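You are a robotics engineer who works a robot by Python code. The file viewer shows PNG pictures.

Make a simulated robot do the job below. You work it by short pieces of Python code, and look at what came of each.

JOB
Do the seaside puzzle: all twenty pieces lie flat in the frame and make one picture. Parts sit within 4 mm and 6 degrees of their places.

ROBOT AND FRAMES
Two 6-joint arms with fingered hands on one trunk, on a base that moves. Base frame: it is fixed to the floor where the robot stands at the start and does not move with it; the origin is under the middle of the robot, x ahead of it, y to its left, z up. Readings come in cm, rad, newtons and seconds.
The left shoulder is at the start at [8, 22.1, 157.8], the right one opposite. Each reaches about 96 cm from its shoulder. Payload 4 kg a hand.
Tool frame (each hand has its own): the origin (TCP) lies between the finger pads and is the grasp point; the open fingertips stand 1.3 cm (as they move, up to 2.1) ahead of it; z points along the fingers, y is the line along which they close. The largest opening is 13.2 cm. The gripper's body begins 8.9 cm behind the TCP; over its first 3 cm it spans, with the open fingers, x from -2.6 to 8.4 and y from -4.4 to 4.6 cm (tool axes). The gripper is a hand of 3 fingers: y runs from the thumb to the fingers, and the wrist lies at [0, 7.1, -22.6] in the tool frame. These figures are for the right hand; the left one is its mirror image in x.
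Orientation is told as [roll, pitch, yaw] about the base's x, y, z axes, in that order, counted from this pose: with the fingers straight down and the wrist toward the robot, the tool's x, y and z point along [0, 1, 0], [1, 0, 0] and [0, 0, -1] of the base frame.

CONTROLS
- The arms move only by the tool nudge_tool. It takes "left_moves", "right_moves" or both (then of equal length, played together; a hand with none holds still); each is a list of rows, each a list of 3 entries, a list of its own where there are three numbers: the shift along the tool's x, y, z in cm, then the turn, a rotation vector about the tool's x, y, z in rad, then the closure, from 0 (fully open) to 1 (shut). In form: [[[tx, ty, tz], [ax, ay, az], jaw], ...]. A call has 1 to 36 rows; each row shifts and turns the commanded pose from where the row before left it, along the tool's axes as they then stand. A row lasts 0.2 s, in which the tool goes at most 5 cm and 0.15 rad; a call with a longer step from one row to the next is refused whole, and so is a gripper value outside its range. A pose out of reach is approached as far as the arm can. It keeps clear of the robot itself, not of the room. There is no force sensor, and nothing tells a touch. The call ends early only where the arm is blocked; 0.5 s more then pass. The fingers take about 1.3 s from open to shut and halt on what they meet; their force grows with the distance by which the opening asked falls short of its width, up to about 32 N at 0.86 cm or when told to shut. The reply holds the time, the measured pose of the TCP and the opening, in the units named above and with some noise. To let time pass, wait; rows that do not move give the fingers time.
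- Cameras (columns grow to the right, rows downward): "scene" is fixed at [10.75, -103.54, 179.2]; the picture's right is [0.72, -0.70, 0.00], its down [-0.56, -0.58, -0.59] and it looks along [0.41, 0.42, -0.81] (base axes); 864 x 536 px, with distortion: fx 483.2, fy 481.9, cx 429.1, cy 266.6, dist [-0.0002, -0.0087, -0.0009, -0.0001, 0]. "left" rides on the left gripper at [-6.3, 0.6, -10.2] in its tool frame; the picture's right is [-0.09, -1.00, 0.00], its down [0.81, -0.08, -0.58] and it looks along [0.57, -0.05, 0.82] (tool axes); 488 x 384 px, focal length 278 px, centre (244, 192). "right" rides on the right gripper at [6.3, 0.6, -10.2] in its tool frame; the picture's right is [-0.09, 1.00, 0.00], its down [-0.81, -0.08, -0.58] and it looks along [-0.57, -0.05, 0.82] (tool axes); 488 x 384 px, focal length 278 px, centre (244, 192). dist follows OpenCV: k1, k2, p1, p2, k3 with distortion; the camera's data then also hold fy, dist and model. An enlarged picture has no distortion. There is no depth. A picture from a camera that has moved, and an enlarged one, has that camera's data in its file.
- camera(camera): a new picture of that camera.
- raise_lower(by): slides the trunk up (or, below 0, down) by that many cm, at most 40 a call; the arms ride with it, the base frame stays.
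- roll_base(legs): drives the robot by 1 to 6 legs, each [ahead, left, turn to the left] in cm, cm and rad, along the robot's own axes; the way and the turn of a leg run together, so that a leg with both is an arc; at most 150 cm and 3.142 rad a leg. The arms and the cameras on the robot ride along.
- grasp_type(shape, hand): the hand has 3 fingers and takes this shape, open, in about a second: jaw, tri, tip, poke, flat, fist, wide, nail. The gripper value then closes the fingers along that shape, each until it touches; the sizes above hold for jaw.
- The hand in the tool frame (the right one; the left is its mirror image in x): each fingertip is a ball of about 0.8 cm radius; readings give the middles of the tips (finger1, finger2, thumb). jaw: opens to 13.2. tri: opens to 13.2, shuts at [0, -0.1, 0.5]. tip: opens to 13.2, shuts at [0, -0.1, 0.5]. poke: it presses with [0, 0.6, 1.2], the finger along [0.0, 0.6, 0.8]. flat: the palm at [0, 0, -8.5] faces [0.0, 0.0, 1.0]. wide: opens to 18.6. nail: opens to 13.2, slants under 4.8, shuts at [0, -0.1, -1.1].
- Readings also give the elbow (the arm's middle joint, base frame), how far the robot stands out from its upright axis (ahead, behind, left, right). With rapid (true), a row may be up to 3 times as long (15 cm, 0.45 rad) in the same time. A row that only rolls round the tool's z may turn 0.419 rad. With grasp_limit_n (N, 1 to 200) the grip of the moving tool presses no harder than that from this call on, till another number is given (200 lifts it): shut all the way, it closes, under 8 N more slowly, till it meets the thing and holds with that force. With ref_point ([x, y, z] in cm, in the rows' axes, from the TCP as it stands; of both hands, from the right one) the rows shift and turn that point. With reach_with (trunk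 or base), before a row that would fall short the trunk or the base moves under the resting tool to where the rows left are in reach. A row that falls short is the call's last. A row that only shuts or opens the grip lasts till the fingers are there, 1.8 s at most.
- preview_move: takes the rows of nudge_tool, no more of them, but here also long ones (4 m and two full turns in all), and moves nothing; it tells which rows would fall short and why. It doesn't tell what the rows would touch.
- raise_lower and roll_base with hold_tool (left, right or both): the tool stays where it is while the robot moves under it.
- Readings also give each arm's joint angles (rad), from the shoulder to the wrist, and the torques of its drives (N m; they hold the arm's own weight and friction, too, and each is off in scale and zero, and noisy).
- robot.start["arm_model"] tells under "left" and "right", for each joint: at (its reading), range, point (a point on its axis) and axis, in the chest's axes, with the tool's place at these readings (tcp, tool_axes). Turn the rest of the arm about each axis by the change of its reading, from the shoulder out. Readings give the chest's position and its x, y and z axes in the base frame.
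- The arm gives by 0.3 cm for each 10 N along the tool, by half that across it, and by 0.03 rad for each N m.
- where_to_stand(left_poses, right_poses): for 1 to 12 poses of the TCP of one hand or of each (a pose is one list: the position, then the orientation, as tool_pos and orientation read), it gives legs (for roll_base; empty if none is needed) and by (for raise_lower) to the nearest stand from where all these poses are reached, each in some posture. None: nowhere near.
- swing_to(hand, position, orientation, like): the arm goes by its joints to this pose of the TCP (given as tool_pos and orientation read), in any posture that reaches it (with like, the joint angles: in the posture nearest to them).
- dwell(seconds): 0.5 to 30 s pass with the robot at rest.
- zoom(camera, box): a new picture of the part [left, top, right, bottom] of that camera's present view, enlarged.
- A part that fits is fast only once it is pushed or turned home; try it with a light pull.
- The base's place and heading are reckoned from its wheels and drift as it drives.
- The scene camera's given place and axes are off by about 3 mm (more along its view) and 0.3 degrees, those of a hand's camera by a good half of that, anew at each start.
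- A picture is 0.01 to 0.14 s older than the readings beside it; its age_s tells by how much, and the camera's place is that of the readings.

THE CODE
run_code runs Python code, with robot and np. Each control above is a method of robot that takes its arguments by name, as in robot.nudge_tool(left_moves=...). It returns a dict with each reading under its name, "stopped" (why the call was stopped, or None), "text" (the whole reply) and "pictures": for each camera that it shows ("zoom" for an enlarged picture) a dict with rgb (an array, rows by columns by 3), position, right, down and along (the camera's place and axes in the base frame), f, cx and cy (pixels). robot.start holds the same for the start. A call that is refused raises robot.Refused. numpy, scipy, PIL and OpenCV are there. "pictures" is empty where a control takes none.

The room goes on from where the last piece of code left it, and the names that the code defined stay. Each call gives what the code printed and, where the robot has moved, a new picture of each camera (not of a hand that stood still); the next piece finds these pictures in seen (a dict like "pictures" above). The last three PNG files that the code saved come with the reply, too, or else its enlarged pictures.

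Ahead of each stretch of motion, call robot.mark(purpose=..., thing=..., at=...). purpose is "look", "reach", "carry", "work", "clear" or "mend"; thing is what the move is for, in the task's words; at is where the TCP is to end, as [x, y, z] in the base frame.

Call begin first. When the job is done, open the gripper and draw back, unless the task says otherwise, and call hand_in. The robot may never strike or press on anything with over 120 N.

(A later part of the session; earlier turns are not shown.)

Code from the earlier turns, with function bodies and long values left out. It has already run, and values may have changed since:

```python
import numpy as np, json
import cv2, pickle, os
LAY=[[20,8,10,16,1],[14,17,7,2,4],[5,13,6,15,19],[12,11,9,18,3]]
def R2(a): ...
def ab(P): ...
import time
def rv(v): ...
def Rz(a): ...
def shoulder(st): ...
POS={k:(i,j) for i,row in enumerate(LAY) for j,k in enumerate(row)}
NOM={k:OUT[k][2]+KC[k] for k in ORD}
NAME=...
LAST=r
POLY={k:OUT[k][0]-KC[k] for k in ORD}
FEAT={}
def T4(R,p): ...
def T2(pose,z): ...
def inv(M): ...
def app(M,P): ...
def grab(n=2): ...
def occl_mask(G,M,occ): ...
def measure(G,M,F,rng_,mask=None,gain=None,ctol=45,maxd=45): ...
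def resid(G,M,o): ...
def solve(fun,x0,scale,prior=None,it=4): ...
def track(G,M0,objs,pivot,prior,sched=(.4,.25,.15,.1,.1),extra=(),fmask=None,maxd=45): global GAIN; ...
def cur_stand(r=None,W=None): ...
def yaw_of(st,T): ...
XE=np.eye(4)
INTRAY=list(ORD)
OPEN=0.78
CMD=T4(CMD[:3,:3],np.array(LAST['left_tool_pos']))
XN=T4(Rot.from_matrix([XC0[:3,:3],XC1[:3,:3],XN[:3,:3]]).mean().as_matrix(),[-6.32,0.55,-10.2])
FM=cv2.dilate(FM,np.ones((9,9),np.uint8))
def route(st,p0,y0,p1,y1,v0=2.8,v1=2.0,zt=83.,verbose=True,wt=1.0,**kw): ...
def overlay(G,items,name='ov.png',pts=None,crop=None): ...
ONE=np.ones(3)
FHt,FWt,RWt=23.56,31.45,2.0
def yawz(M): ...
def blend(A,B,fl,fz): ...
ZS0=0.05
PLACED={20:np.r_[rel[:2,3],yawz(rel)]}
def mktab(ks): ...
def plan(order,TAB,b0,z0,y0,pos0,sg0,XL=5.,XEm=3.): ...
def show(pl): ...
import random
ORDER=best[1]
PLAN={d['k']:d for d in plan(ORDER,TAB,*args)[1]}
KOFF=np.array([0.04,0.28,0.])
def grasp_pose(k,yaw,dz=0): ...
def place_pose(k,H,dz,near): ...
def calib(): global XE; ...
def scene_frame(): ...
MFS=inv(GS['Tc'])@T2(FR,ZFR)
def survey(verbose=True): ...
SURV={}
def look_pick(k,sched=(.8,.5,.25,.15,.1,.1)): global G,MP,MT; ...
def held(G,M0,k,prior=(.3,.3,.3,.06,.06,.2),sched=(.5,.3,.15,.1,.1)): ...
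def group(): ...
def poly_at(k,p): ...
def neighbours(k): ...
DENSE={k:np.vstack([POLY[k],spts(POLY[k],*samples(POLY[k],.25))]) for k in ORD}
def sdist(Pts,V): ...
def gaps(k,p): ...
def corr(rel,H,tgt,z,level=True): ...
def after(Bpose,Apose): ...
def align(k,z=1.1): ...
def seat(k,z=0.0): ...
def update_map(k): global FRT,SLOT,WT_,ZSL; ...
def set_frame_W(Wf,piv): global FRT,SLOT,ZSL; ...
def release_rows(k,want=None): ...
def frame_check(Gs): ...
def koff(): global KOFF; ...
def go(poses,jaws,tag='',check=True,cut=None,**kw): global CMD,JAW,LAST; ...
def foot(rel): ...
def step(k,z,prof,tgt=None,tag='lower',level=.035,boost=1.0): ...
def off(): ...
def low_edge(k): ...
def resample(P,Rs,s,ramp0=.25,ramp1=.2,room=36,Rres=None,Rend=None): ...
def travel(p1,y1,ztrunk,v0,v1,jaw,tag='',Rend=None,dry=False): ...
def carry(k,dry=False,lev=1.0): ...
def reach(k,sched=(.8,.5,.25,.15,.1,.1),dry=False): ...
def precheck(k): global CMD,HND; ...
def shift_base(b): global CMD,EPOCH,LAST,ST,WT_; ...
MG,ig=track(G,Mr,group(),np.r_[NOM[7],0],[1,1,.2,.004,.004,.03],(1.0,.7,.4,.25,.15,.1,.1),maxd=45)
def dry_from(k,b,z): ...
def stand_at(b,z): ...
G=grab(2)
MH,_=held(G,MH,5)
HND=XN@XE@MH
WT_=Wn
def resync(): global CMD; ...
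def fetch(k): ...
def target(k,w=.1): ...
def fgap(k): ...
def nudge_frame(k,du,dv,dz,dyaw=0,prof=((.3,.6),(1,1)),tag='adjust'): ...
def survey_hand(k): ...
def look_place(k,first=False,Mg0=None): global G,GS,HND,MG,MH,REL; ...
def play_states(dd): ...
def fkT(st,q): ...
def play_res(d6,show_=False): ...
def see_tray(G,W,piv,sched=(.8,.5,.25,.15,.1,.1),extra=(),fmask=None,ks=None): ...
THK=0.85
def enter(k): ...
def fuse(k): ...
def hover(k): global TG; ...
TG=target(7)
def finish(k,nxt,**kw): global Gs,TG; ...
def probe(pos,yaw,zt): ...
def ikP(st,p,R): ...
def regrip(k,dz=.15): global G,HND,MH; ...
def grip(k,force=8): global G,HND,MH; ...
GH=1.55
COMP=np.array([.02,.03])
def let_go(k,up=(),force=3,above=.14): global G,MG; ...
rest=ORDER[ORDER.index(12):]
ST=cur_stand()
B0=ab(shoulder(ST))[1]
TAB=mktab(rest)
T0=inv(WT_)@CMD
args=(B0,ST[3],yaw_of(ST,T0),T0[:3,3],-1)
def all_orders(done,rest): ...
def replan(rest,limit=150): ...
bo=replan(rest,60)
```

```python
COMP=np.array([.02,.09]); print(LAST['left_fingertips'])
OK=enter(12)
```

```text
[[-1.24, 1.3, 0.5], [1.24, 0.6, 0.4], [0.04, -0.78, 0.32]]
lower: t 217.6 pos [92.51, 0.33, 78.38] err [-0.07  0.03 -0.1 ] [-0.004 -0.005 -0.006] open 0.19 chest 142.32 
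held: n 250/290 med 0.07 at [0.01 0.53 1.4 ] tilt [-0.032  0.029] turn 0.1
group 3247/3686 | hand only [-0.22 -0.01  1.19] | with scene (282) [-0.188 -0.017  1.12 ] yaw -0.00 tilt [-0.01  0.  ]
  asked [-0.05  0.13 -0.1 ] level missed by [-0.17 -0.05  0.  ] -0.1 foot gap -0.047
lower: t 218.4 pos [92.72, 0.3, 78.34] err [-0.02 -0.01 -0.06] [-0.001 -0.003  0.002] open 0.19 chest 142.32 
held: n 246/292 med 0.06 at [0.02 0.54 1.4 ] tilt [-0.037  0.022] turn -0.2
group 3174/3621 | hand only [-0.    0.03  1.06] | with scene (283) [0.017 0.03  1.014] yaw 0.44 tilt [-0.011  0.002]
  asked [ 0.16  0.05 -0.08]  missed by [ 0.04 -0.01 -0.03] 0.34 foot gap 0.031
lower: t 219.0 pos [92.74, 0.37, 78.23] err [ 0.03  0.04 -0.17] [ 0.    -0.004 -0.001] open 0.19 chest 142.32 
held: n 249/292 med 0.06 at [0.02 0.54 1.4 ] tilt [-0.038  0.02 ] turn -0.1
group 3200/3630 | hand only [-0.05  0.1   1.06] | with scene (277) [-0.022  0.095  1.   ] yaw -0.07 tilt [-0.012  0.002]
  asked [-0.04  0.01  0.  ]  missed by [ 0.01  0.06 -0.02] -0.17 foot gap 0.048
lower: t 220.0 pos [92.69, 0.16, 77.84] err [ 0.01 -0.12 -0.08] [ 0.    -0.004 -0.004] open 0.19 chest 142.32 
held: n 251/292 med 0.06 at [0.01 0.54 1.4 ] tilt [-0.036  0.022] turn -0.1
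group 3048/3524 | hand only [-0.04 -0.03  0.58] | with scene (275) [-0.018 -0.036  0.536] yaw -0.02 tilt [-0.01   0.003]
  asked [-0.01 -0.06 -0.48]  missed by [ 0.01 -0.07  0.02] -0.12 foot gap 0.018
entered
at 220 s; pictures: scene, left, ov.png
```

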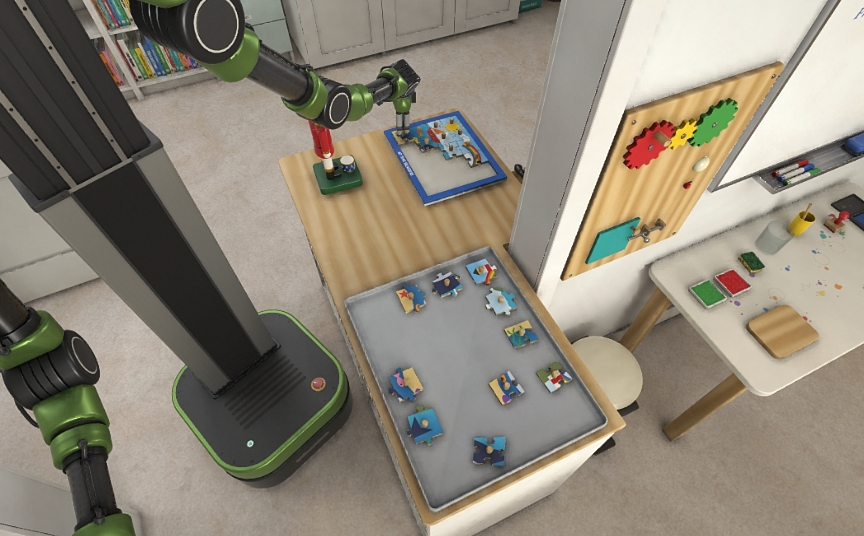

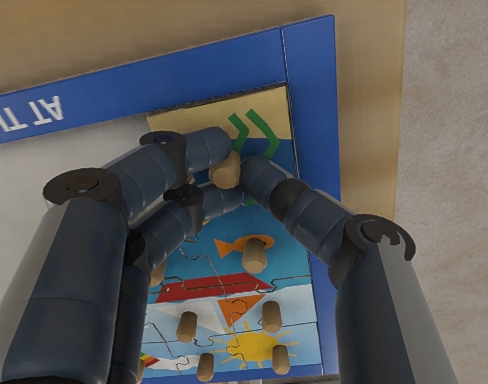

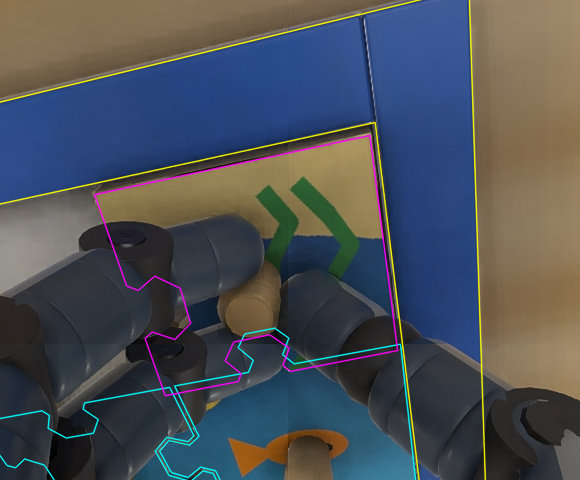

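```python
def enter(k):
    tight=gaps(k,TG).min()
    for n in range(4):
        tilt=np.abs(REL[:2,2]).max()
        if fgap(k)>=max(.035,.45*tight) and tilt<.05 and (REL[2,3]<1.25 or fgap(k)>.07): break
        zc=ZS0+THK-(0 if tilt>.05 else low_edge(k))
        step(k,max(zc+.07,min(REL[2,3]-.08,zc+.2)),((.5,.35),(.9,.8),(1,1)) if off()>.2 else ((.65,.5),(1,1)),level=.05)
    assert fgap(k)>.02
    step(k,0.52,((.85,.12),(1,.45),(1,.8),(1,1)),level=.07)
    ok=REL[2,3]<.68 and np.abs(REL[:2,2]).max()<.06
    print('entered' if ok else 'NOT ENTERED'); return ok
finish(12,11); fetch(11); OK=enter(11)
```

```text
mount [ 0.09  -0.051  0.048  0.001  0.001 -0.001] rms 0.67
resync [ 0.011 -0.004 -0.007 -0.002 -0.001 -0.   ]
let go: t 221.8 pos [92.58, 0.1, 77.84] err [-0.11 -0.11 -0.11] [ 0.    -0.001 -0.003] open 1.76 chest 142.32 
released at [-0.03  0.11  0.07] -0.8 tilt [0.002 0.002] n 402 slip in tool axes [-0.08 -0.19]
route {'n': 17, 'mg': 0.08, 'cl': [3.4, 21.0, 16.2, 6.9], 'tilt': 0.0, 'D': 68.5, 'low': 0.0, 'zmax': 82.6, 'len': 68, 'd': 62, 'cost': np.float64(18.8), 'ok': True}
hover: t 226.4 pos [55.65, -49.76, 79.45] err [ 0.16 -0.11  0.01] [-0.     0.002  0.001] open 2.73 chest 142.34 
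tray [ 0.04 -0.11 -0.01] 2203 / 3512
piece [-0.001 -0.     0.002 -0.     0.    -0.   ] 476 knob in tool [0.02 0.12 4.14]
survey 20:(+0.03,+0.08,+0.4|0.79) 14:(-0.03,+0.01,+1.6|0.90) 8:(+0.08,+0.08,+0.1|0.88) 17:(+0.06,-0.02,+0.8|0.88) 10:(+0.08,+0.05,+0.2|0.97) 5:(-0.06,-0.14,+0.4|0.88) 13:(+0.06,-0.13,+1.6|0.44) 7:(+0.07,-0.05,+0.7|0.87) 16:(+0.06,+0.03,+0.2|0.79) 12:(-0.07,-0.12,-0.1|0.96)
mount [ 0.097 -0.054  0.052  0.001  0.001 -0.001] rms 0.67
resync [ 0.006 -0.001  0.003 -0.    -0.     0.   ]
route {'n': 16, 'mg': 0.15, 'cl': [5.8, 21.0, 15.1, 7.1], 'tilt': 0.0, 'D': 64.5, 'low': 0.0, 'zmax': 82.5, 'len': 63, 'd': 56, 'cost': np.float64(17.4), 'ok': True}
dry 0.14651516150287658 [ 1.72  0.35  0.    1.12 -0.34 -0.87 -2.58]
grip: t 228.7 pos [55.41, -49.67, 76.76] err [-0.16 -0.05 -0.06] [-0.     0.002  0.   ] open 0.25 chest 142.34 
held: n 297/410 med 0.11 at [0.02 0.24 1.44] tilt [-0.006  0.007] turn -0.0
route {'n': 16, 'mg': 0.15, 'cl': [5.8, 21.0, 15.1, 7.1], 'tilt': 0.0, 'D': 64.6, 'low': 0.0, 'zmax': 82.5, 'len': 63, 'd': 56, 'cost': np.float64(17.5), 'ok': True}
carry: t 232.8 pos [90.78, -6.32, 78.56] err [ 0.18 -0.17 -0.08] [ 0.003 -0.001 -0.005] open 0.18 chest 142.36 
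held: n 296/409 med 0.13 at [0.04 0.31 1.43] tilt [-0.005  0.034] turn 1.5
group 4098/5197 | hand only [-0.04 -0.32  1.21] | with scene (412) [-0.036 -0.329  1.215] yaw 1.33 tilt [-0.005 -0.011]
neighbours 5:[-0.02  0.  ],0.0,n334 12:[0. 0.],-0.2,n554
target [-0.04 -0.06] 0.4 deg, least gap 0.045 (nominal 0.006)
lower: t 233.8 pos [90.71, -6.1, 78.52] err [ 0.03 -0.2  -0.03] [0.001 0.004 0.002] open 0.18 chest 142.36 
held: n 295/408 med 0.12 at [0.04 0.3  1.44] tilt [-0.005  0.042] turn 0.0
group 4083/5113 | hand only [-0.1   0.02  1.22] | with scene (413) [-0.09   0.007  1.217] yaw 0.92 tilt [-0.008 -0.019]
  asked [-0.01  0.27 -0.08]  missed by [-0.04  0.07  0.08] 0.49 foot gap -0.046
lower: t 234.2 pos [90.79, -5.9, 78.49] err [0.09 0.08 0.02] [0.003 0.006 0.001] open 0.18 chest 142.36 
held: n 299/410 med 0.11 at [0.04 0.3  1.45] tilt [-0.005  0.045] turn -0.0
group 4000/5116 | hand only [-0.09  0.02  1.12] | with scene (405) [-0.086  0.009  1.134] yaw 0.38 tilt [-0.005 -0.016]
  asked [ 0.04 -0.07 -0.08]  missed by [-0.04  0.07 -0.  ] -0.05 foot gap -0.021
lower: t 234.7 pos [90.73, -6.17, 78.45] err [ 0.02 -0.11  0.05] [0.003 0.006 0.   ] open 0.18 chest 142.36 
held: n 295/409 med 0.11 at [0.04 0.3  1.45] tilt [-0.005  0.044] turn -0.0
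group 4000/5114 | hand only [-0.1  -0.09  1.03] | with scene (415) [-0.107 -0.097  1.056] yaw 0.38 tilt [-0.003 -0.015]
  asked [ 0.04 -0.07 -0.08]  missed by [-0.06 -0.03  0.  ] -0.05 foot gap -0.015
lower: t 235.2 pos [90.73, -6.17, 78.44] err [-0.05 -0.13  0.06] [ 0.003  0.006 -0.001] open 0.18 chest 142.36 
held: n 293/409 med 0.13 at [0.04 0.3  1.45] tilt [-0.005  0.044] turn -0.0
group 4009/5095 | hand only [-0.11 -0.1   1.02] | with scene (408) [-0.11  -0.103  1.033] yaw 0.35 tilt [-0.005 -0.015]
  asked [ 0.06  0.03 -0.02]  missed by [-0.06 -0.04 -0.01] -0.08 foot gap -0.022
Traceback (most recent call last):
  File "code86", line 13, in <module>
    finish(12,11); fetch(11); OK=enter(11)
                                 ~~~~~^^^^
  File "code86", line 9, in enter
    assert fgap(k)>.02
           ^^^^^^^^^^^
AssertionError
at 235 s; pictures: scene, left, ov.png
```

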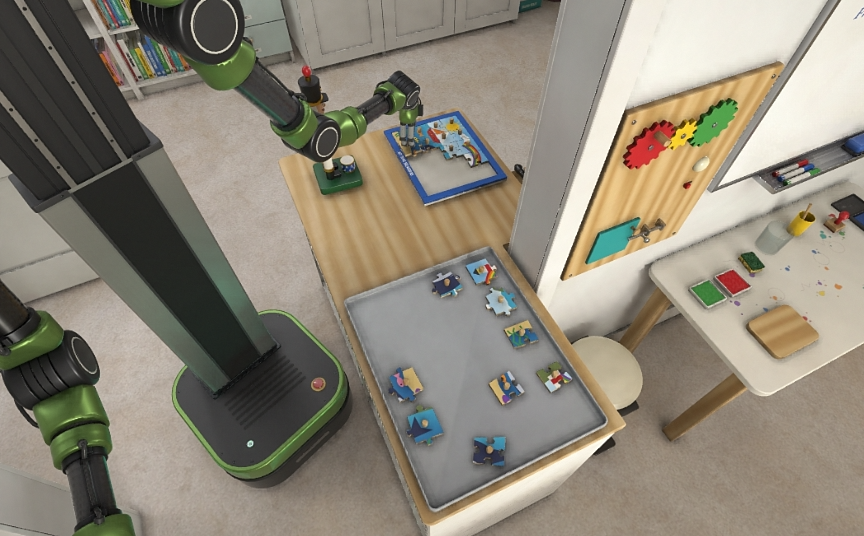

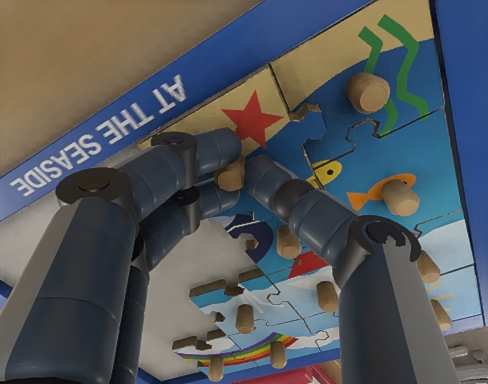

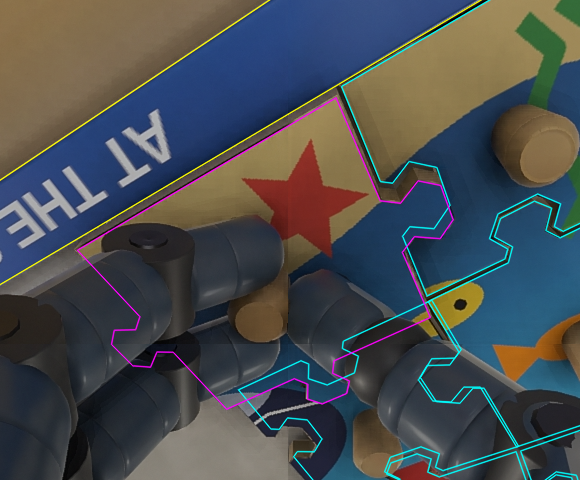

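```python
def remeasure(js,k=None):
    ex=([(MH,'prism',POLY[k])] if k else [])+[(MG@T2(p,ZS0),'knob',None) for p in PLACED.values()]; out={}
    for j in js:
        M_,i_=track(G,MG@T2(PLACED[j],ZS0),[(FEAT[j],np.eye(4),True)],np.zeros(3),[.3,.3,.003,.0005,.0005,.04],(.4,.3,.2,.12,.1),ex,FM if k else None)
        if M_ is None: continue
        p=PLACED[j]+i_['x'][[0,1,5]]; out[j]=(p,i_['n']); print(j,(p[:2]-NOM[j]).round(2),round(np.degrees(p[2]),1),i_['n'],'/',i_['tried'],'sd',i_['sd'][[0,1,5]].round(3))
    return out
RM=remeasure([13,5,12,17,7,14],11); Gs=survey()
```

```text
13 [ 0.08 -0.19] 1.7 222 / 309 sd [0.021 0.012 0.008]
5 [-0.08 -0.14] 0.3 317 / 330 sd [0.01  0.008 0.003]
12 [-0.06 -0.11] -0.3 547 / 567 sd [0.006 0.005 0.003]
17 [ 0.05 -0.04] 0.8 286 / 319 sd [0.013 0.013 0.006]
7 [ 0.07 -0.04] 0.6 426 / 496 sd [0.01  0.01  0.004]
14 [-0.03 -0.  ] 1.9 163 / 170 sd [0.022 0.011 0.007]
survey 20:(+0.03,+0.08,+0.4|0.79) 14:(-0.03,+0.01,+1.6|0.90) 8:(+0.08,+0.08,+0.1|0.88) 17:(+0.06,-0.02,+0.8|0.89) 10:(+0.08,+0.05,+0.2|0.96) 5:(-0.06,-0.14,+0.4|0.66) 13:(+0.06,-0.09,+1.3|0.33) 7:(+0.08,-0.05,+0.7|0.87) 16:(+0.06,+0.04,+0.2|0.77) 12:(-0.07,-0.12,-0.2|0.52)
at 235 s; pictures: 787_zoom.png, 788_zoom.png
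```

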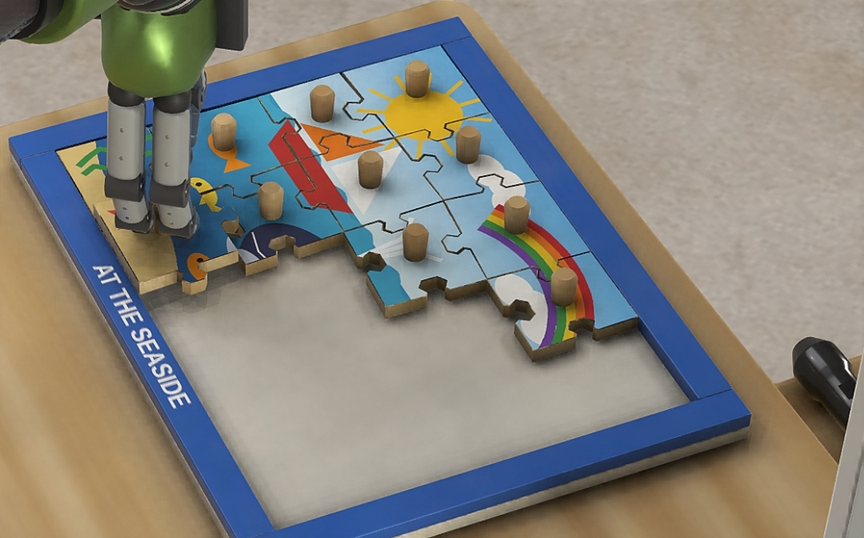

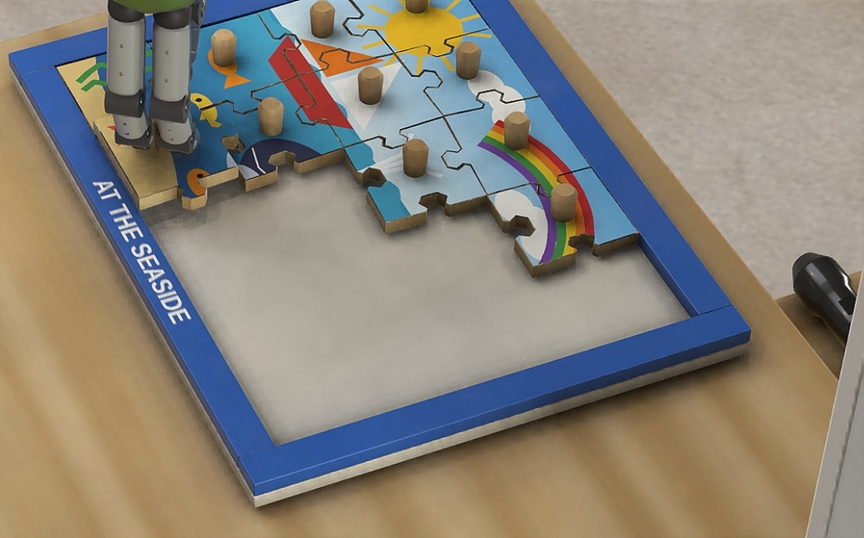

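```python
PLACED.update(SURV); SURV.clear()
PLACED[13]=RM[13][0]; PLACED[12]=RM[12][0]; PLACED[5]=.5*(PLACED[5]+RM[5][0])
TG=target(11,.015); print((foot(REL)[:2]-NOM[11]).round(2),np.degrees(yawz(REL)),fgap(11))
def step(k,z,prof,tgt=None,tag='lower',level=.035,boost=1.0):
    tgt=TG if tgt is None else tgt; lev=np.abs(REL[:2,2]).max()>level
    t2=tgt.copy()
    if not lev: t2[:2]+=REL[:2,3]-foot(REL)[:2]
    t2[:2]+=(boost-1)*np.clip(t2[:2]-REL[:2,3],-.08,.08)
    A=CMD.copy(); r0=REL.copy(); g0=MG.copy(); B=corr(REL,HND,t2,z,lev)
    go([blend(A,B,a,b) for a,b in prof],[1.]*len(prof),tag); look_place(k,Mg0=after(B,A))
    print('  asked',(np.r_[t2[:2],z]-r0[:3,3]).round(2),'level' if lev else '','missed by',(REL[:3,3]-np.r_[t2[:2],z]).round(2),round(np.degrees(yawz(REL)-tgt[2]),2),'foot gap',fgap(k).round(3))
OK=enter(11)
```

```text
target [-0.04 -0.26] 0.5 deg, least gap 0.043 (nominal -0.138)
[-0.11 -0.1 ] 0.35439452907230123 -0.13213143082331597
lower: t 235.7 pos [90.8, -6.27, 78.39] err [ 0.   -0.04  0.01] [ 0.003  0.006 -0.002] open 0.18 chest 142.36 
held: n 295/410 med 0.12 at [0.04 0.3  1.45] tilt [-0.005  0.044] turn 0.0
group 4256/5205 | hand only [ 0.   -0.15  1.03] | with scene (420) [-1.000e-03 -1.490e-01  1.041e+00] yaw 0.36 tilt [-0.004 -0.016]
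  asked [ 0.07 -0.17  0.  ]  missed by [0.04 0.12 0.01] -0.1 foot gap -0.036
lower: t 236.6 pos [90.76, -6.39, 78.26] err [ 0.03 -0.06 -0.12] [ 0.003  0.006 -0.004] open 0.18 chest 142.36 
held: n 296/408 med 0.12 at [0.04 0.3  1.44] tilt [-0.004  0.044] turn -0.0
group 4326/5188 | hand only [-0.01 -0.37  1.03] | with scene (414) [-0.008 -0.377  1.036] yaw 0.38 tilt [-0.004 -0.017]
  asked [-0.04 -0.12  0.  ]  missed by [ 0.03 -0.1  -0.01] -0.08 foot gap -0.043
lower: t 237.3 pos [90.7, -6.3, 78.34] err [-0.03 -0.08 -0.05] [ 0.003  0.006 -0.006] open 0.18 chest 142.36 
held: n 295/409 med 0.12 at [0.04 0.3  1.45] tilt [-0.004  0.044] turn -0.0
group 4301/5208 | hand only [-0.02 -0.27  1.03] | with scene (419) [-0.011 -0.274  1.033] yaw 0.38 tilt [-0.006 -0.017]
  asked [-0.03  0.1   0.01]  missed by [ 0.03 -0.   -0.01] -0.08 foot gap 0.015
lower: t 237.9 pos [90.65, -6.2, 78.48] err [-0.05  0.01  0.07] [ 0.003  0.006 -0.007] open 0.18 chest 142.36 
held: n 295/410 med 0.10 at [0.04 0.3  1.45] tilt [-0.004  0.046] turn 0.0
group 4232/5217 | hand only [-0.09 -0.23  1.12] | with scene (401) [-0.084 -0.239  1.123] yaw 0.38 tilt [-0.008 -0.017]
  asked [-0.03  0.    0.01]  missed by [-0.05  0.03  0.08] -0.08 foot gap -0.005
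Traceback (most recent call last):
  File "code88", line 13, in <module>
    OK=enter(11)
  File "code86", line 9, in enter
    assert fgap(k)>.02
           ^^^^^^^^^^^
AssertionError
at 238 s; pictures: scene, ov.png
```

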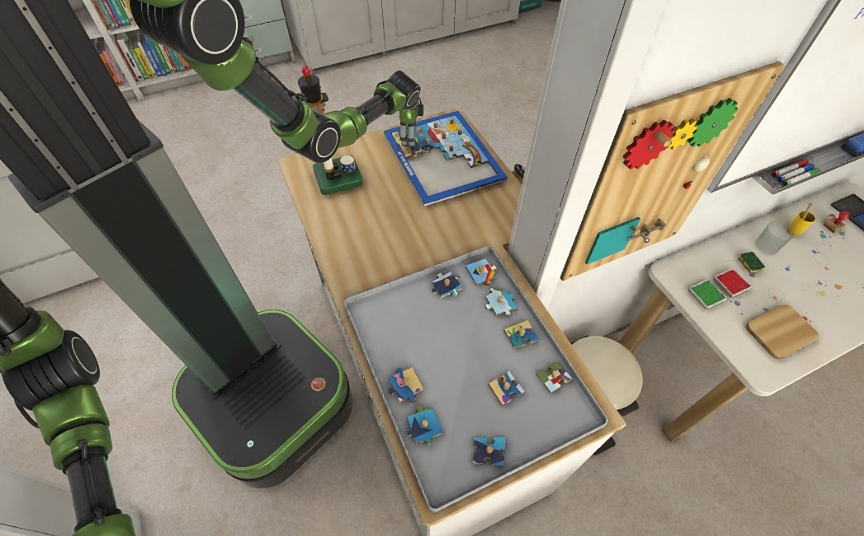

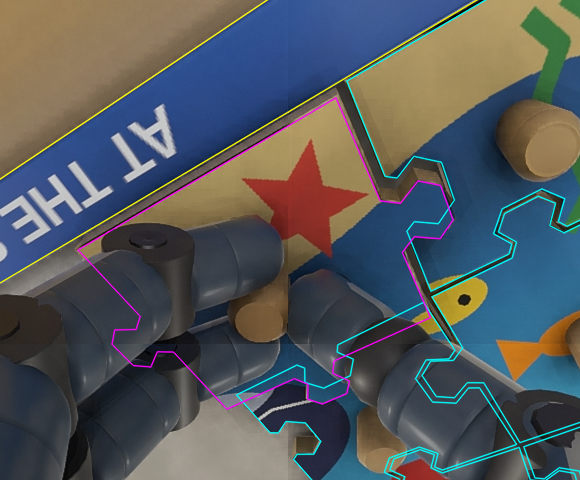

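```python
def tilted(k,dev,yaw,z,tilt,prof=((.6,.6),(1,1)),tag='dip'):
    """dev: wanted place of the underside's middle off the slot; tilt: lean of the normal (toward the edge that dips), None keeps it"""
    if tilt is None: R=Rz(yaw-yawz(REL))@REL[:3,:3]
    else: R=rv(np.array([-tilt[1],tilt[0],0]))@Rz(yaw)
    p=np.r_[NOM[k]+dev+.8*THK*R[:2,2],z]; A=CMD.copy(); B=CMD@HND@inv(REL)@T4(R,p)@inv(HND)
    go([blend(A,B,a,b) for a,b in prof],[1.]*len(prof),tag); look_place(k,Mg0=after(B,A))
    print('  underside at',(under(REL)[:2]-NOM[k]).round(2),'wanted',np.round(dev,2),'z',REL[2,3].round(2))
def under(rel): return np.r_[(rel[:3,3]-.8*THK*rel[:3,2])[:2],yawz(rel)]
def gap_to(k,p,j,sel):
    Q=DENSE[k][sel(DENSE[k])]@R2(p[2]).T+p[:2]; return sdist(Q,poly_at(j,PLACED[j])).min()
bestd=max(((gap_to(11,np.r_[NOM[11]+[a,b],.006],13,lambda Q:Q[:,0]>1.4),a,b) for a in np.arange(-.2,.2,.02) for b in np.arange(-.4,.0,.02))); print(np.round(bestd,3))
tilted(11,np.array([0.04,-.26]),.006,1.32,(.07,0),((.5,.8),(1,1)))
```

```text
[ 0.101  0.04  -0.28 ]
dip: t 238.6 pos [90.99, -6.28, 78.49] err [ 0.01  0.02 -0.09] [-0.003  0.002  0.005] open 0.2 chest 142.38 
held: n 294/410 med 0.13 at [0.05 0.3  1.45] tilt [-0.006  0.046] turn -0.0
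group 4127/4984 | hand only [ 0.1  -0.24  1.23] | with scene (399) [ 0.102 -0.243  1.267] yaw 0.87 tilt [0.072 0.006]
  underside at [ 0.05 -0.25] wanted [ 0.04 -0.26] z 1.27
at 239 s; pictures: scene, left, ov.png
```

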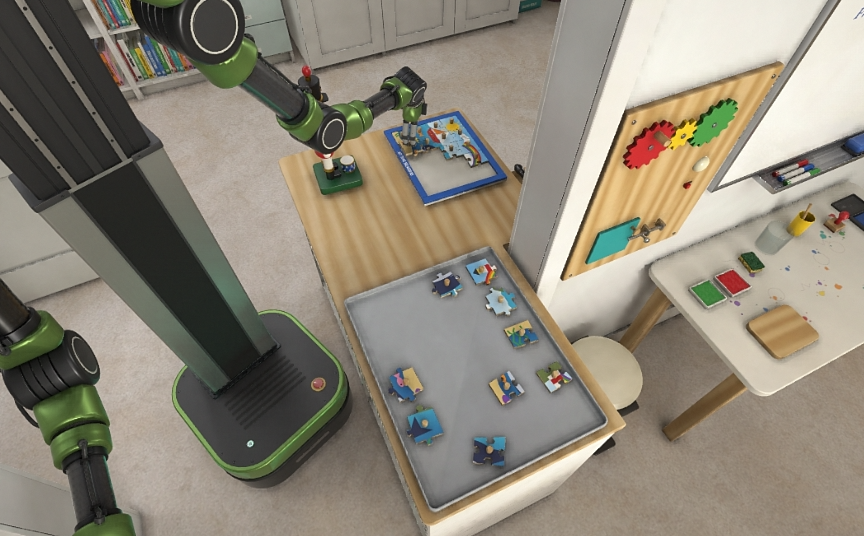

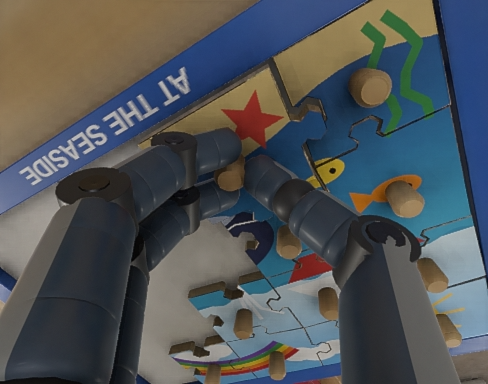

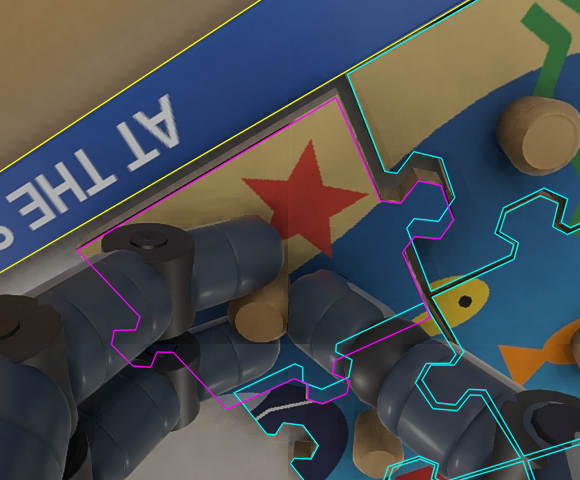

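```python
tilted(11,np.array([0.04,-.30]),.010,1.02,None,((.9,.3),(1,.7),(1,1)))
print(REL[:2,2])
if REL[2,3]<1.1 and REL[0,2]>.055:
    tilted(11,np.array([0.0,-.10]),.0,0.99,None,((.5,.5),(1,1)),tag='slide')
RM=remeasure([13,5,12],11)
```

```text
dip: t 239.7 pos [90.98, -6.34, 78.39] err [0.03 0.   0.05] [-0.002  0.004  0.001] open 0.2 chest 142.32 
held: n 296/408 med 0.11 at [0.04 0.3  1.45] tilt [-0.005  0.044] turn -0.0
group 4002/4884 | hand only [ 0.11 -0.27  1.07] | with scene (409) [ 0.107 -0.267  1.088] yaw 0.33 tilt [0.073 0.004]
  underside at [ 0.06 -0.27] wanted [ 0.04 -0.3 ] z 1.09
[0.07256698 0.00445087]
slide: t 240.4 pos [90.96, -6.26, 78.32] err [ 0.01 -0.09  0.08] [ 0.001  0.003 -0.003] open 0.2 chest 142.32 
held: n 293/409 med 0.12 at [0.04 0.3  1.44] tilt [-0.006  0.043] turn -0.1
group 3824/4839 | hand only [ 0.09 -0.15  0.97] | with scene (410) [ 0.092 -0.159  0.989] yaw -0.17 tilt [0.073 0.006]
  underside at [ 0.04 -0.16] wanted [ 0.  -0.1] z 0.99
13 [ 0.07 -0.16] 1.3 230 / 322 sd [0.019 0.012 0.007]
5 [-0.07 -0.14] 0.4 328 / 341 sd [0.009 0.008 0.003]
12 [-0.06 -0.11] -0.3 551 / 573 sd [0.007 0.005 0.003]
at 240 s; pictures: scene, ov.png
```

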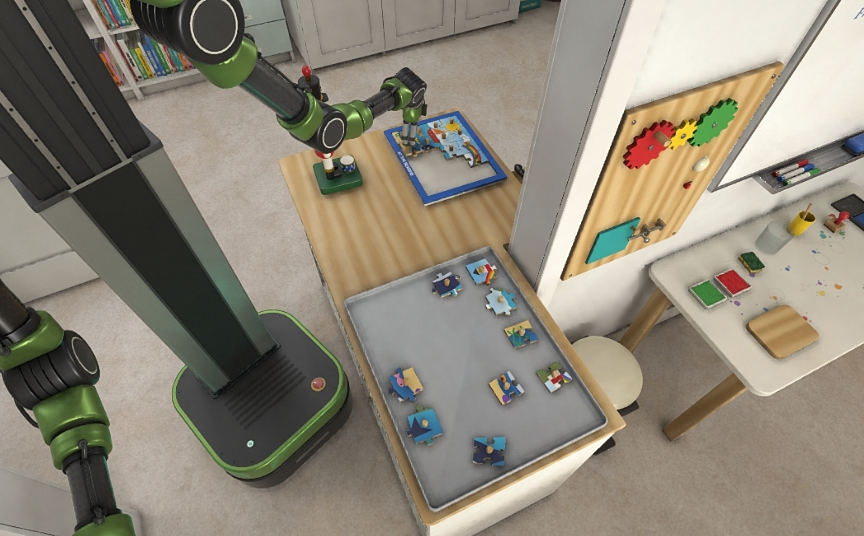

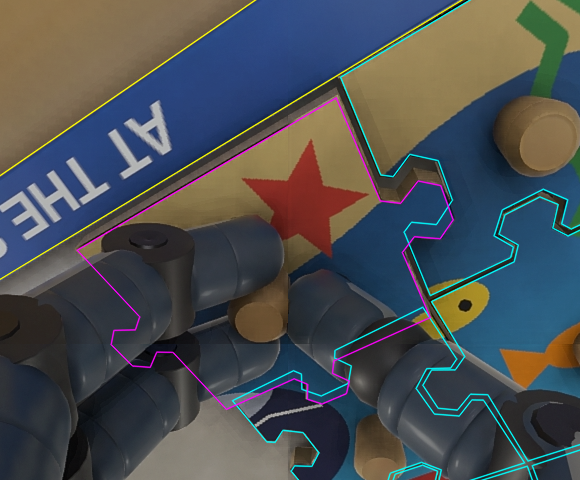

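```python
PLACED[13]=RM[13][0]
tilted(11,np.array([-0.04,-.09]),.0,0.96,None,((.6,.5),(1,1)),tag='slide')
u_=under(REL); g12=gap_to(11,u_,12,lambda Q:Q[:,1]>2); print('gap to 12',g12,'to rail',(DENSE[11]@R2(u_[2]).T+u_[:2])[:,0].min()+FHt/2)
if g12>.035:
    tilted(11,np.array([-0.025,-.10]),.0,0.52,None,((.8,.3),(1,.7),(1,1)),tag='lower')
```

```text
slide: t 241.0 pos [90.93, -6.24, 78.18] err [ 0.04 -0.17 -0.03] [ 0.001  0.003 -0.006] open 0.2 chest 142.32 
held: n 296/409 med 0.12 at [0.04 0.3  1.44] tilt [-0.006  0.043] turn 0.0
group 3777/4831 | hand only [ 0.01 -0.11  0.96] | with scene (410) [ 0.011 -0.119  0.977] yaw -0.21 tilt [0.073 0.004]
  underside at [-0.04 -0.12] wanted [-0.04 -0.09] z 0.98
gap to 12 0.08440380352656073 to rail 0.08564532752061815
lower: t 242.1 pos [90.81, -6.15, 77.7] err [-0.1  -0.1  -0.05] [-0.001  0.002 -0.   ] open 0.16 chest 142.32 
held: n 288/409 med 0.11 at [0.05 0.29 1.45] tilt [-0.004  0.043] turn -0.2
group 3043/4463 | hand only [-0.01 -0.1   0.4 ] | with scene (399) [-0.013 -0.098  0.441] yaw 0.15 tilt [0.076 0.003]
  underside at [-0.07 -0.1 ] wanted [-0.02 -0.1 ] z 0.44
at 242 s; pictures: scene, left, ov.png
```

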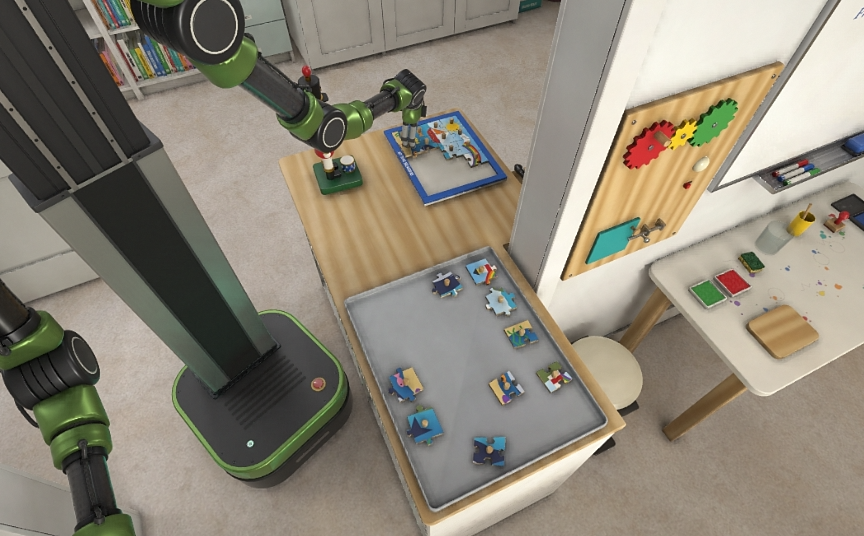

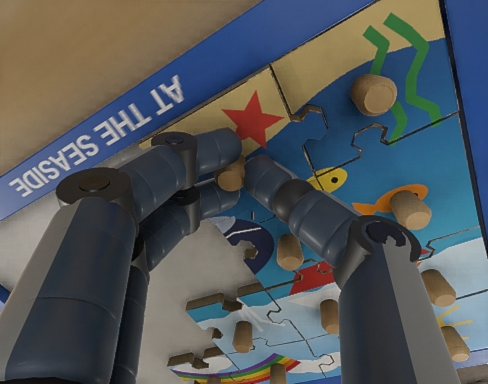

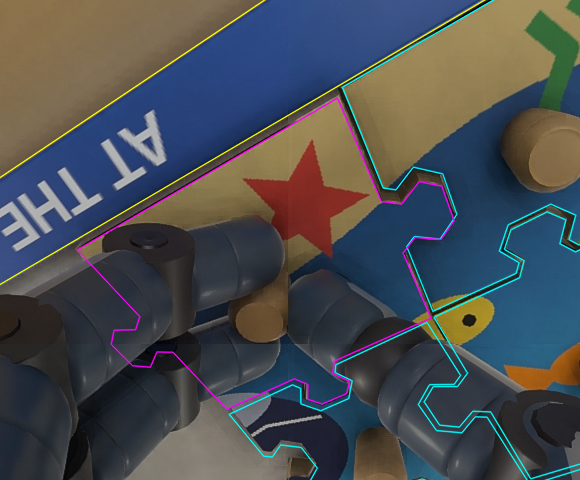

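```python
tilted(11,np.array([0.0,.11]),.0,0.27,(0.01,0),((.5,.5),(1,1)),tag='slide')
RM=remeasure([13,5,12],11)
for j in RM: PLACED[j]=RM[j][0]
def let_go(k,up=(),force=3,above=.12):
    global G,MG
    f=foot(REL); PLACED[k]=f.copy(); Rf=R2(FRT[2]+yawz(WT_)); comp=Rf.T@(CMD[:2,:2]@COMP); df=np.clip(TG[:2]-f[:2]+comp,-.15,.15); d=Rf@df; dz=min(ZS0+above-.3*low_edge(k)-REL[2,3],0)
    mv=lambda a,z:T4(np.eye(3),[a*d[0],a*d[1],z])@CMD; poses=[mv(.6,.6*dz),mv(1,dz),mv(1,dz),mv(1,dz+.5)]+[mv(1,dz+u) for u in up]
    robot.mark(purpose="clear",thing=NAME[k],at=poses[-1][:3,3].round(1).tolist()); A=CMD.copy()
    go(poses,[1.,1.]+[OPEN]*(2+len(up)),'let go',grasp_limit_n=force)
    G=grab(2); others=[g for g in group() if g[0] is not FEAT[k]]; Mg=after(CMD,A); kn=[(Mg@T2(f,ZS0),'knob',None)]
    MG,ig=track(G,Mg,others,np.r_[NOM[k],0],[.2,.2,.1,.004,.004,.01],(.35,.25,.15,.1),kn,maxd=35)
    Mk,ik_=track(G,MG@T2(f,ZS0),[(FEAT[k],np.eye(4),True)],np.zeros(3),[.3,.3,.1,.03,.03,.05],(.3,.2,.12,.1)); r=inv(MG)@Mk
    print('released at',(r[:3,3]-np.r_[NOM[k],0]).round(2),round(np.degrees(yawz(r)),1),'tilt',r[:2,2].round(3),'n',ik_['n'],'slip in tool axes',(CMD[:2,:2].T@Rf@(r[:2,3]-f[:2]-df)).round(2))
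    PLACED[k]=np.r_[r[:2,3],yawz(r)]
    return abs(r[2,3]-ZS0)<.2 and np.abs(r[:2,2]).max()<.04
def reach(k,sched=(.8,.5,.25,.15,.1,.1),dry=False):
    d=PLAN[k]; p1=grasp_pose(k,d['py'],2.5)
    robot.mark(purpose="reach",thing=NAME[k],at=app(WT_,p1-[0,0,2.5]).round(1).tolist())
    travel(p1,d['py'],d['pz'],3.3,1.0,OPEN,'hover'); look_pick(k,sched)
_route0=route
def route(st,p0,y0,p1,y1,v0=2.8,v1=2.0,zt=83.,**kw): return _route0(st,p0,y0,p1,y1,v0,v1,zt,**{'ramp0':.16,**kw})
def survey(verbose=True):
    Gs=scene_frame(); out=[]
    for k in PLACED:
        G_=Gs[0] if POS[k][0]<2 or POS[k][1]<3 else Gs[1]; x=np.zeros(3); p0=PLACED[k]; fr=0
        mask=cv2.dilate(occl_mask(G_,None,[(MFS@T2(p,ZS0),'knob',None) for p in PLACED.values()]),np.ones((3,3),np.uint8))
        for rg in (.4,.3,.2,.15,.1):
            o=measure(G_,MFS@T2(p0+x,ZS0),FEAT[k],rg,mask,ONE*.95,maxd=300,ctol=35)
            if o is None or len(o['w'])<30: fr=0; break
            x,sd,r=solve(lambda x:(resid(G_,MFS@T2(p0+x,ZS0),o),o['w']),x,max(.3,rg*3),[.3,.3,.05]); fr=(np.abs(r)<.3).sum()/max(o['tried'],1)
        if fr>.55: SURV[k]=p0+x
        out.append(f"{k}:({(p0+x)[0]-NOM[k][0]:+.2f},{(p0+x)[1]-NOM[k][1]:+.2f},{np.degrees((p0+x)[2]):+.1f}"+(')' if fr>.55 else '|UNSURE)'))
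    if verbose: print('survey',' '.join(out))
    return Gs
finish(11,6)
```

```text
slide: t 242.9 pos [90.85, -5.89, 77.59] err [-0.05 -0.05 -0.01] [0.001 0.006 0.003] open 0.16 chest 142.32 
held: n 285/409 med 0.13 at [0.03 0.31 1.42] tilt [-0.001  0.041] turn -0.2
group 2954/4918 | hand only [-0.05  0.13  0.26] | with scene (421) [-0.042  0.127  0.256] yaw -0.11 tilt [0.011 0.003]
  underside at [-0.05  0.13] wanted [0.   0.11] z 0.26
13 [-0.05  0.01] -0.9 264 / 363 sd [0.016 0.011 0.006]
5 [-0.06  0.01] -0.3 282 / 294 sd [0.01  0.008 0.003]
12 [-0.07  0.07] -0.3 506 / 509 sd [0.006 0.006 0.003]
mount [ 0.092 -0.063  0.058  0.001  0.001 -0.001] rms 0.66
resync [ 0.003 -0.06  -0.028  0.001  0.002 -0.   ]
let go: t 245.1 pos [90.9, -6.08, 78.1] err [ 0.03 -0.04  0.11] [0.001 0.002 0.003] open 2.93 chest 142.32 
released at [0.02 0.1  0.04] 0.2 tilt [-0.004  0.004] n 404 slip in tool axes [-0.02 -0.13]
route {'n': 16, 'mg': 0.15, 'cl': [5.6, 11.7, 16.3, 10.1], 'tilt': 0.0, 'D': 65.0, 'low': 0.0, 'zmax': 82.6, 'len': 59, 'd': 53, 'cost': np.float64(16.9), 'ok': True}
hover: t 248.6 pos [65.08, -52.8, 79.55] err [-0.14 -0.12  0.13] [ 0.003 -0.003  0.004] open 2.93 chest 142.33 
tray [-0.12 -0.04 -0.09] 1302 / 3973
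piece [-0.007 -0.005  0.006  0.     0.    -0.001] 436 knob in tool [0.06 0.14 4.24]
survey 20:(+0.03,+0.08,+0.4) 14:(-0.01,+0.02,+0.9) 8:(+0.08,+0.08,+0.1) 17:(+0.03,-0.01,+0.5) 10:(+0.08,+0.05,+0.2) 5:(-0.02,+0.01,-0.0) 13:(+0.02,+0.01,+0.1) 7:(+0.07,-0.05,+0.7) 16:(+0.06,+0.03,+0.2) 12:(-0.03,+0.05,+0.2) 11:(+0.03,+0.05,+0.4)
at 249 s; pictures: scene, left, ov.png
```

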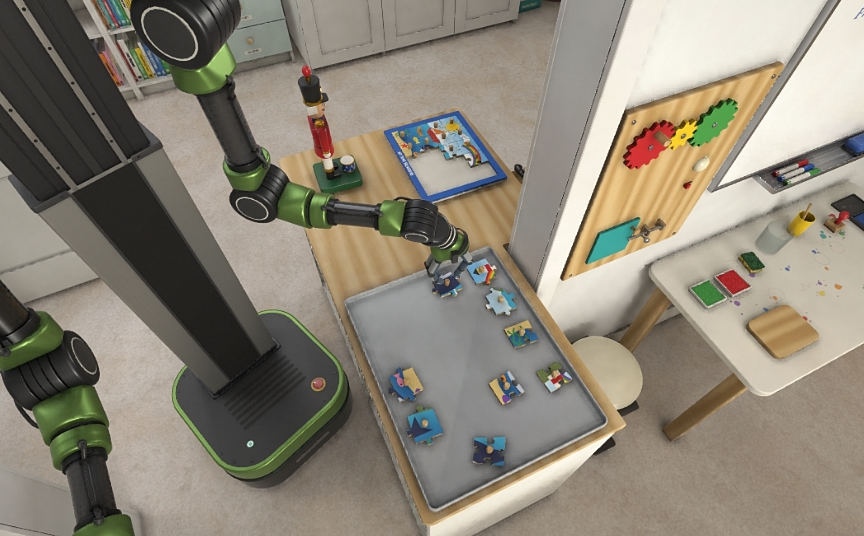

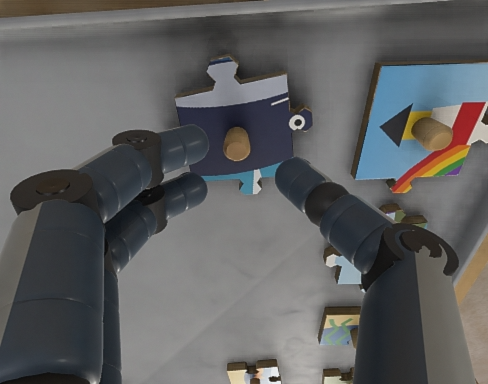

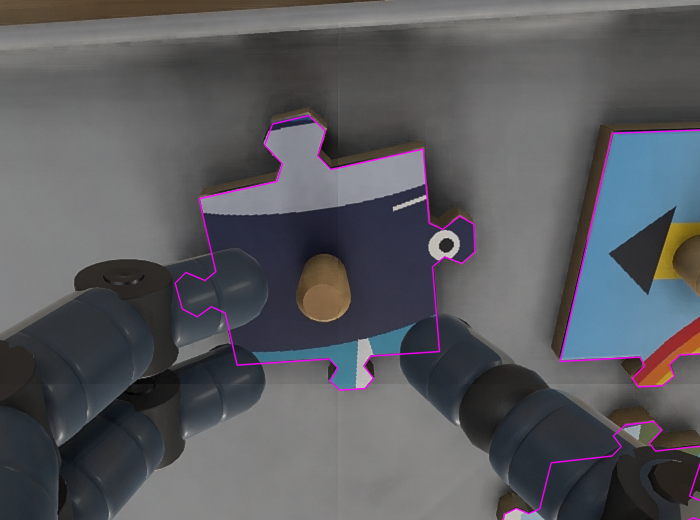

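```python
COMP=np.array([.02,.11]); fetch(6); OK=enter(6)
```

```text
mount [ 0.092 -0.07   0.056  0.001  0.001 -0.001] rms 0.67
resync [-0.009 -0.009  0.014 -0.     0.    -0.   ]
route {'n': 15, 'mg': 0.34, 'cl': [11.1, 10.9, 15.1, 11.6], 'tilt': 0.0, 'D': 67.7, 'low': 0.0, 'zmax': 82.5, 'len': 56, 'd': 49, 'cost': np.float64(17.3), 'ok': True}
dry 0.3342694330506064 [ 1.53  0.5   0.    0.9  -0.63 -1.06 -1.96]
grip: t 250.4 pos [65.23, -52.81, 76.75] err [-0.   -0.06  0.02] [ 0.    -0.005  0.005] open 1.12 chest 142.33 
held: n 349/531 med 0.15 at [0.02 0.5  1.45] tilt [0.007 0.003] turn -0.3
[[-1.18, 1.37, 0.47], [1.15, 1.42, 0.52], [0.0, -1.49, 0.41]] False
Traceback (most recent call last):
  File "code93", line 2, in <module>
    COMP=np.array([.02,.11]); fetch(6); OK=enter(6)
                              ~~~~~^^^
  File "code66", line 3, in fetch
    update_map(k); precheck(k); grip(k,force=8); hover(k)
                                ~~~~^^^^^^^^^^^
  File "code82", line 12, in grip
    overlay(G,[(MH,POLY[k],(255,0,255))],crop=(200,40,780,520)); print(LAST['left_fingertips'],over); raise RuntimeError('doubtful grip')
                                                                                                      ^^^^^^^^^^^^^^^^^^^^^^^^^^^^^^^^^^^
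RuntimeError: doubtful grip
at 250 s; pictures: scene, left, ov.png
```

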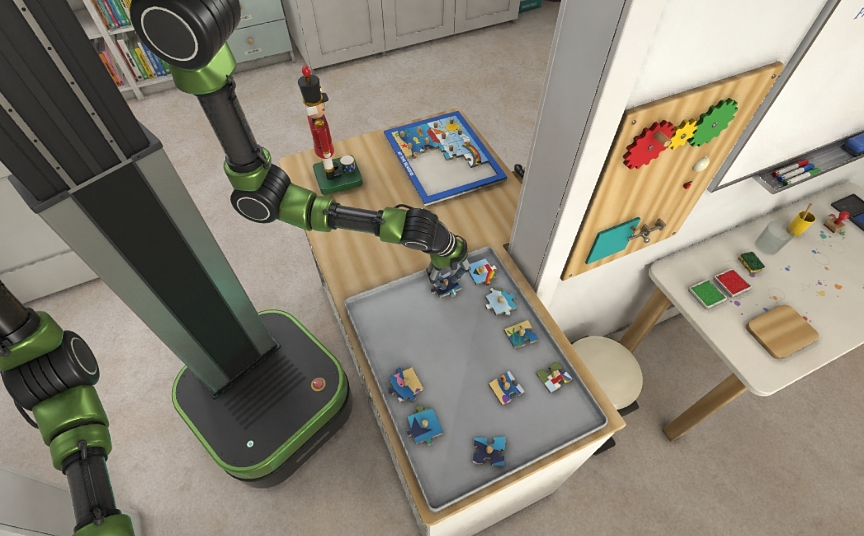

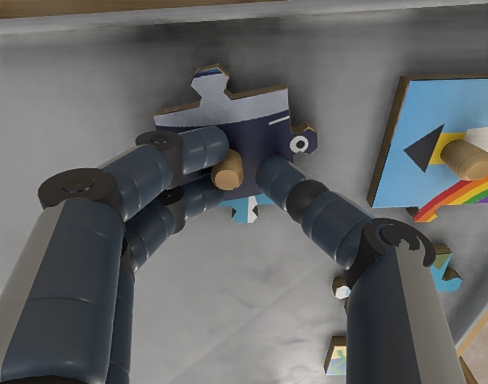

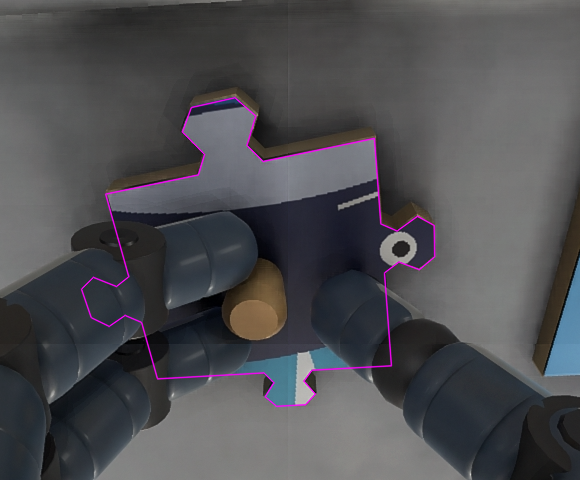

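```python
def grip(k,force=8):
    global G,MH,HND
    H=XN@XE@MP; d=H[:3,3]-KOFF-[0,0,GH]; assert np.abs(d[:2]).max()<.7
    poses=[CMD@T4(np.eye(3),d*[a,a,f]) for a,f in ((.8,.3),(1,.72),(1,1))]; poses.append(poses[-1])
    go(poses,[OPEN]*3+[1.0],'grip',grasp_limit_n=force)
    G=grab(2); MH,info=held(G,inv(XN@XE)@T4(np.eye(3),-d)@H,k); HND=XN@XE@MH
    INTRAY.remove(k)
    if not(LAST['left_opening']<.75 and info['n']>.55*info['tried'] and np.abs(HND[:2,3]-KOFF[:2]).max()<.45 and np.abs(HND[:2,2]).max()<.09):
        overlay(G,[(MH,POLY[k],(255,0,255))],crop=(200,40,780,520)); print(LAST['left_fingertips']); raise RuntimeError('doubtful grip')
GH=1.66
assert regrip(6,.2)
hover(6); OK=enter(6)
```

```text
regrip: t 252.6 pos [65.05, -52.67, 76.89] err [ 0.02 -0.   -0.04] [ 0.001 -0.003  0.005] open 0.55 chest 142.33 
tips [[-1.18, 0.61, 0.3], [1.22, 0.86, 0.47], [0.0, -1.13, 0.31]]
held: n 317/500 med 0.15 at [0.12 0.08 1.51] tilt [0.012 0.029] turn 1.5
route {'n': 15, 'mg': 0.34, 'cl': [11.2, 11.1, 15.2, 11.3], 'tilt': 0.0, 'D': 67.5, 'low': 0.0, 'zmax': 82.6, 'len': 56, 'd': 49, 'cost': np.float64(17.2), 'ok': True}
carry: t 256.1 pos [94.07, -13.71, 78.77] err [-0.13 -0.03  0.08] [-0.003 -0.004  0.   ] open 0.45 chest 142.35 
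held: n 311/476 med 0.10 at [0.13 0.09 1.51] tilt [0.029 0.054] turn 4.1
group 3406/4078 | hand only [-0.15 -0.3   1.41] | with scene (466) [-0.134 -0.296  1.35 ] yaw 4.11 tilt [ 0.004 -0.023]
neighbours 17:[-0.    0.02],-0.1,n269 13:[-0.    0.02],0.1,n473 7:[ 0.01 -0.01],0.0,n159 11:[0.   0.01],0.0,n227
target [ 0.01 -0.04] -0.4 deg, least gap 0.088 (nominal 0.027)
lower: t 257.0 pos [94.45, -13.51, 78.63] err [ 0.02 -0.03  0.09] [0.001 0.001 0.004] open 0.48 chest 142.35 
held: n 307/476 med 0.14 at [0.13 0.09 1.51] tilt [0.032 0.058] turn 0.3
group 3549/4175 | hand only [0.06 0.02 1.24] | with scene (440) [0.092 0.02  1.156] yaw 0.16 tilt [ 0.005 -0.025]
  asked [ 0.14  0.25 -0.15]  missed by [ 0.08  0.07 -0.04] 0.58 foot gap 0.017
lower: t 257.7 pos [94.33, -13.5, 78.37] err [-0.    0.02 -0.09] [-0.001 -0.001  0.002] open 0.48 chest 142.35 
held: n 302/475 med 0.12 at [0.13 0.09 1.52] tilt [0.031 0.06 ] turn 0.1
group 3521/4178 | hand only [-0.03 -0.02  1.12] | with scene (439) [-0.011 -0.021  1.073] yaw -0.48 tilt [ 0.005 -0.024]
  asked [-0.08 -0.07 -0.08]  missed by [-0.02  0.03 -0.01] -0.06 foot gap 0.056
lower: t 258.6 pos [94.41, -13.63, 77.9] err [ 0.06 -0.07 -0.01] [ 0.     0.    -0.001] open 0.48 chest 142.35 
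held: n 309/474 med 0.11 at [0.12 0.09 1.52] tilt [0.035 0.061] turn 0.3
group 3386/4082 | hand only [ 0.03 -0.08  0.62] | with scene (440) [ 0.055 -0.08   0.563] yaw -0.17 tilt [ 0.009 -0.028]
  asked [ 0.02 -0.03 -0.55]  missed by [ 0.04 -0.03  0.04] 0.25 foot gap 0.058
entered
at 259 s; pictures: scene, left, ov.png
```

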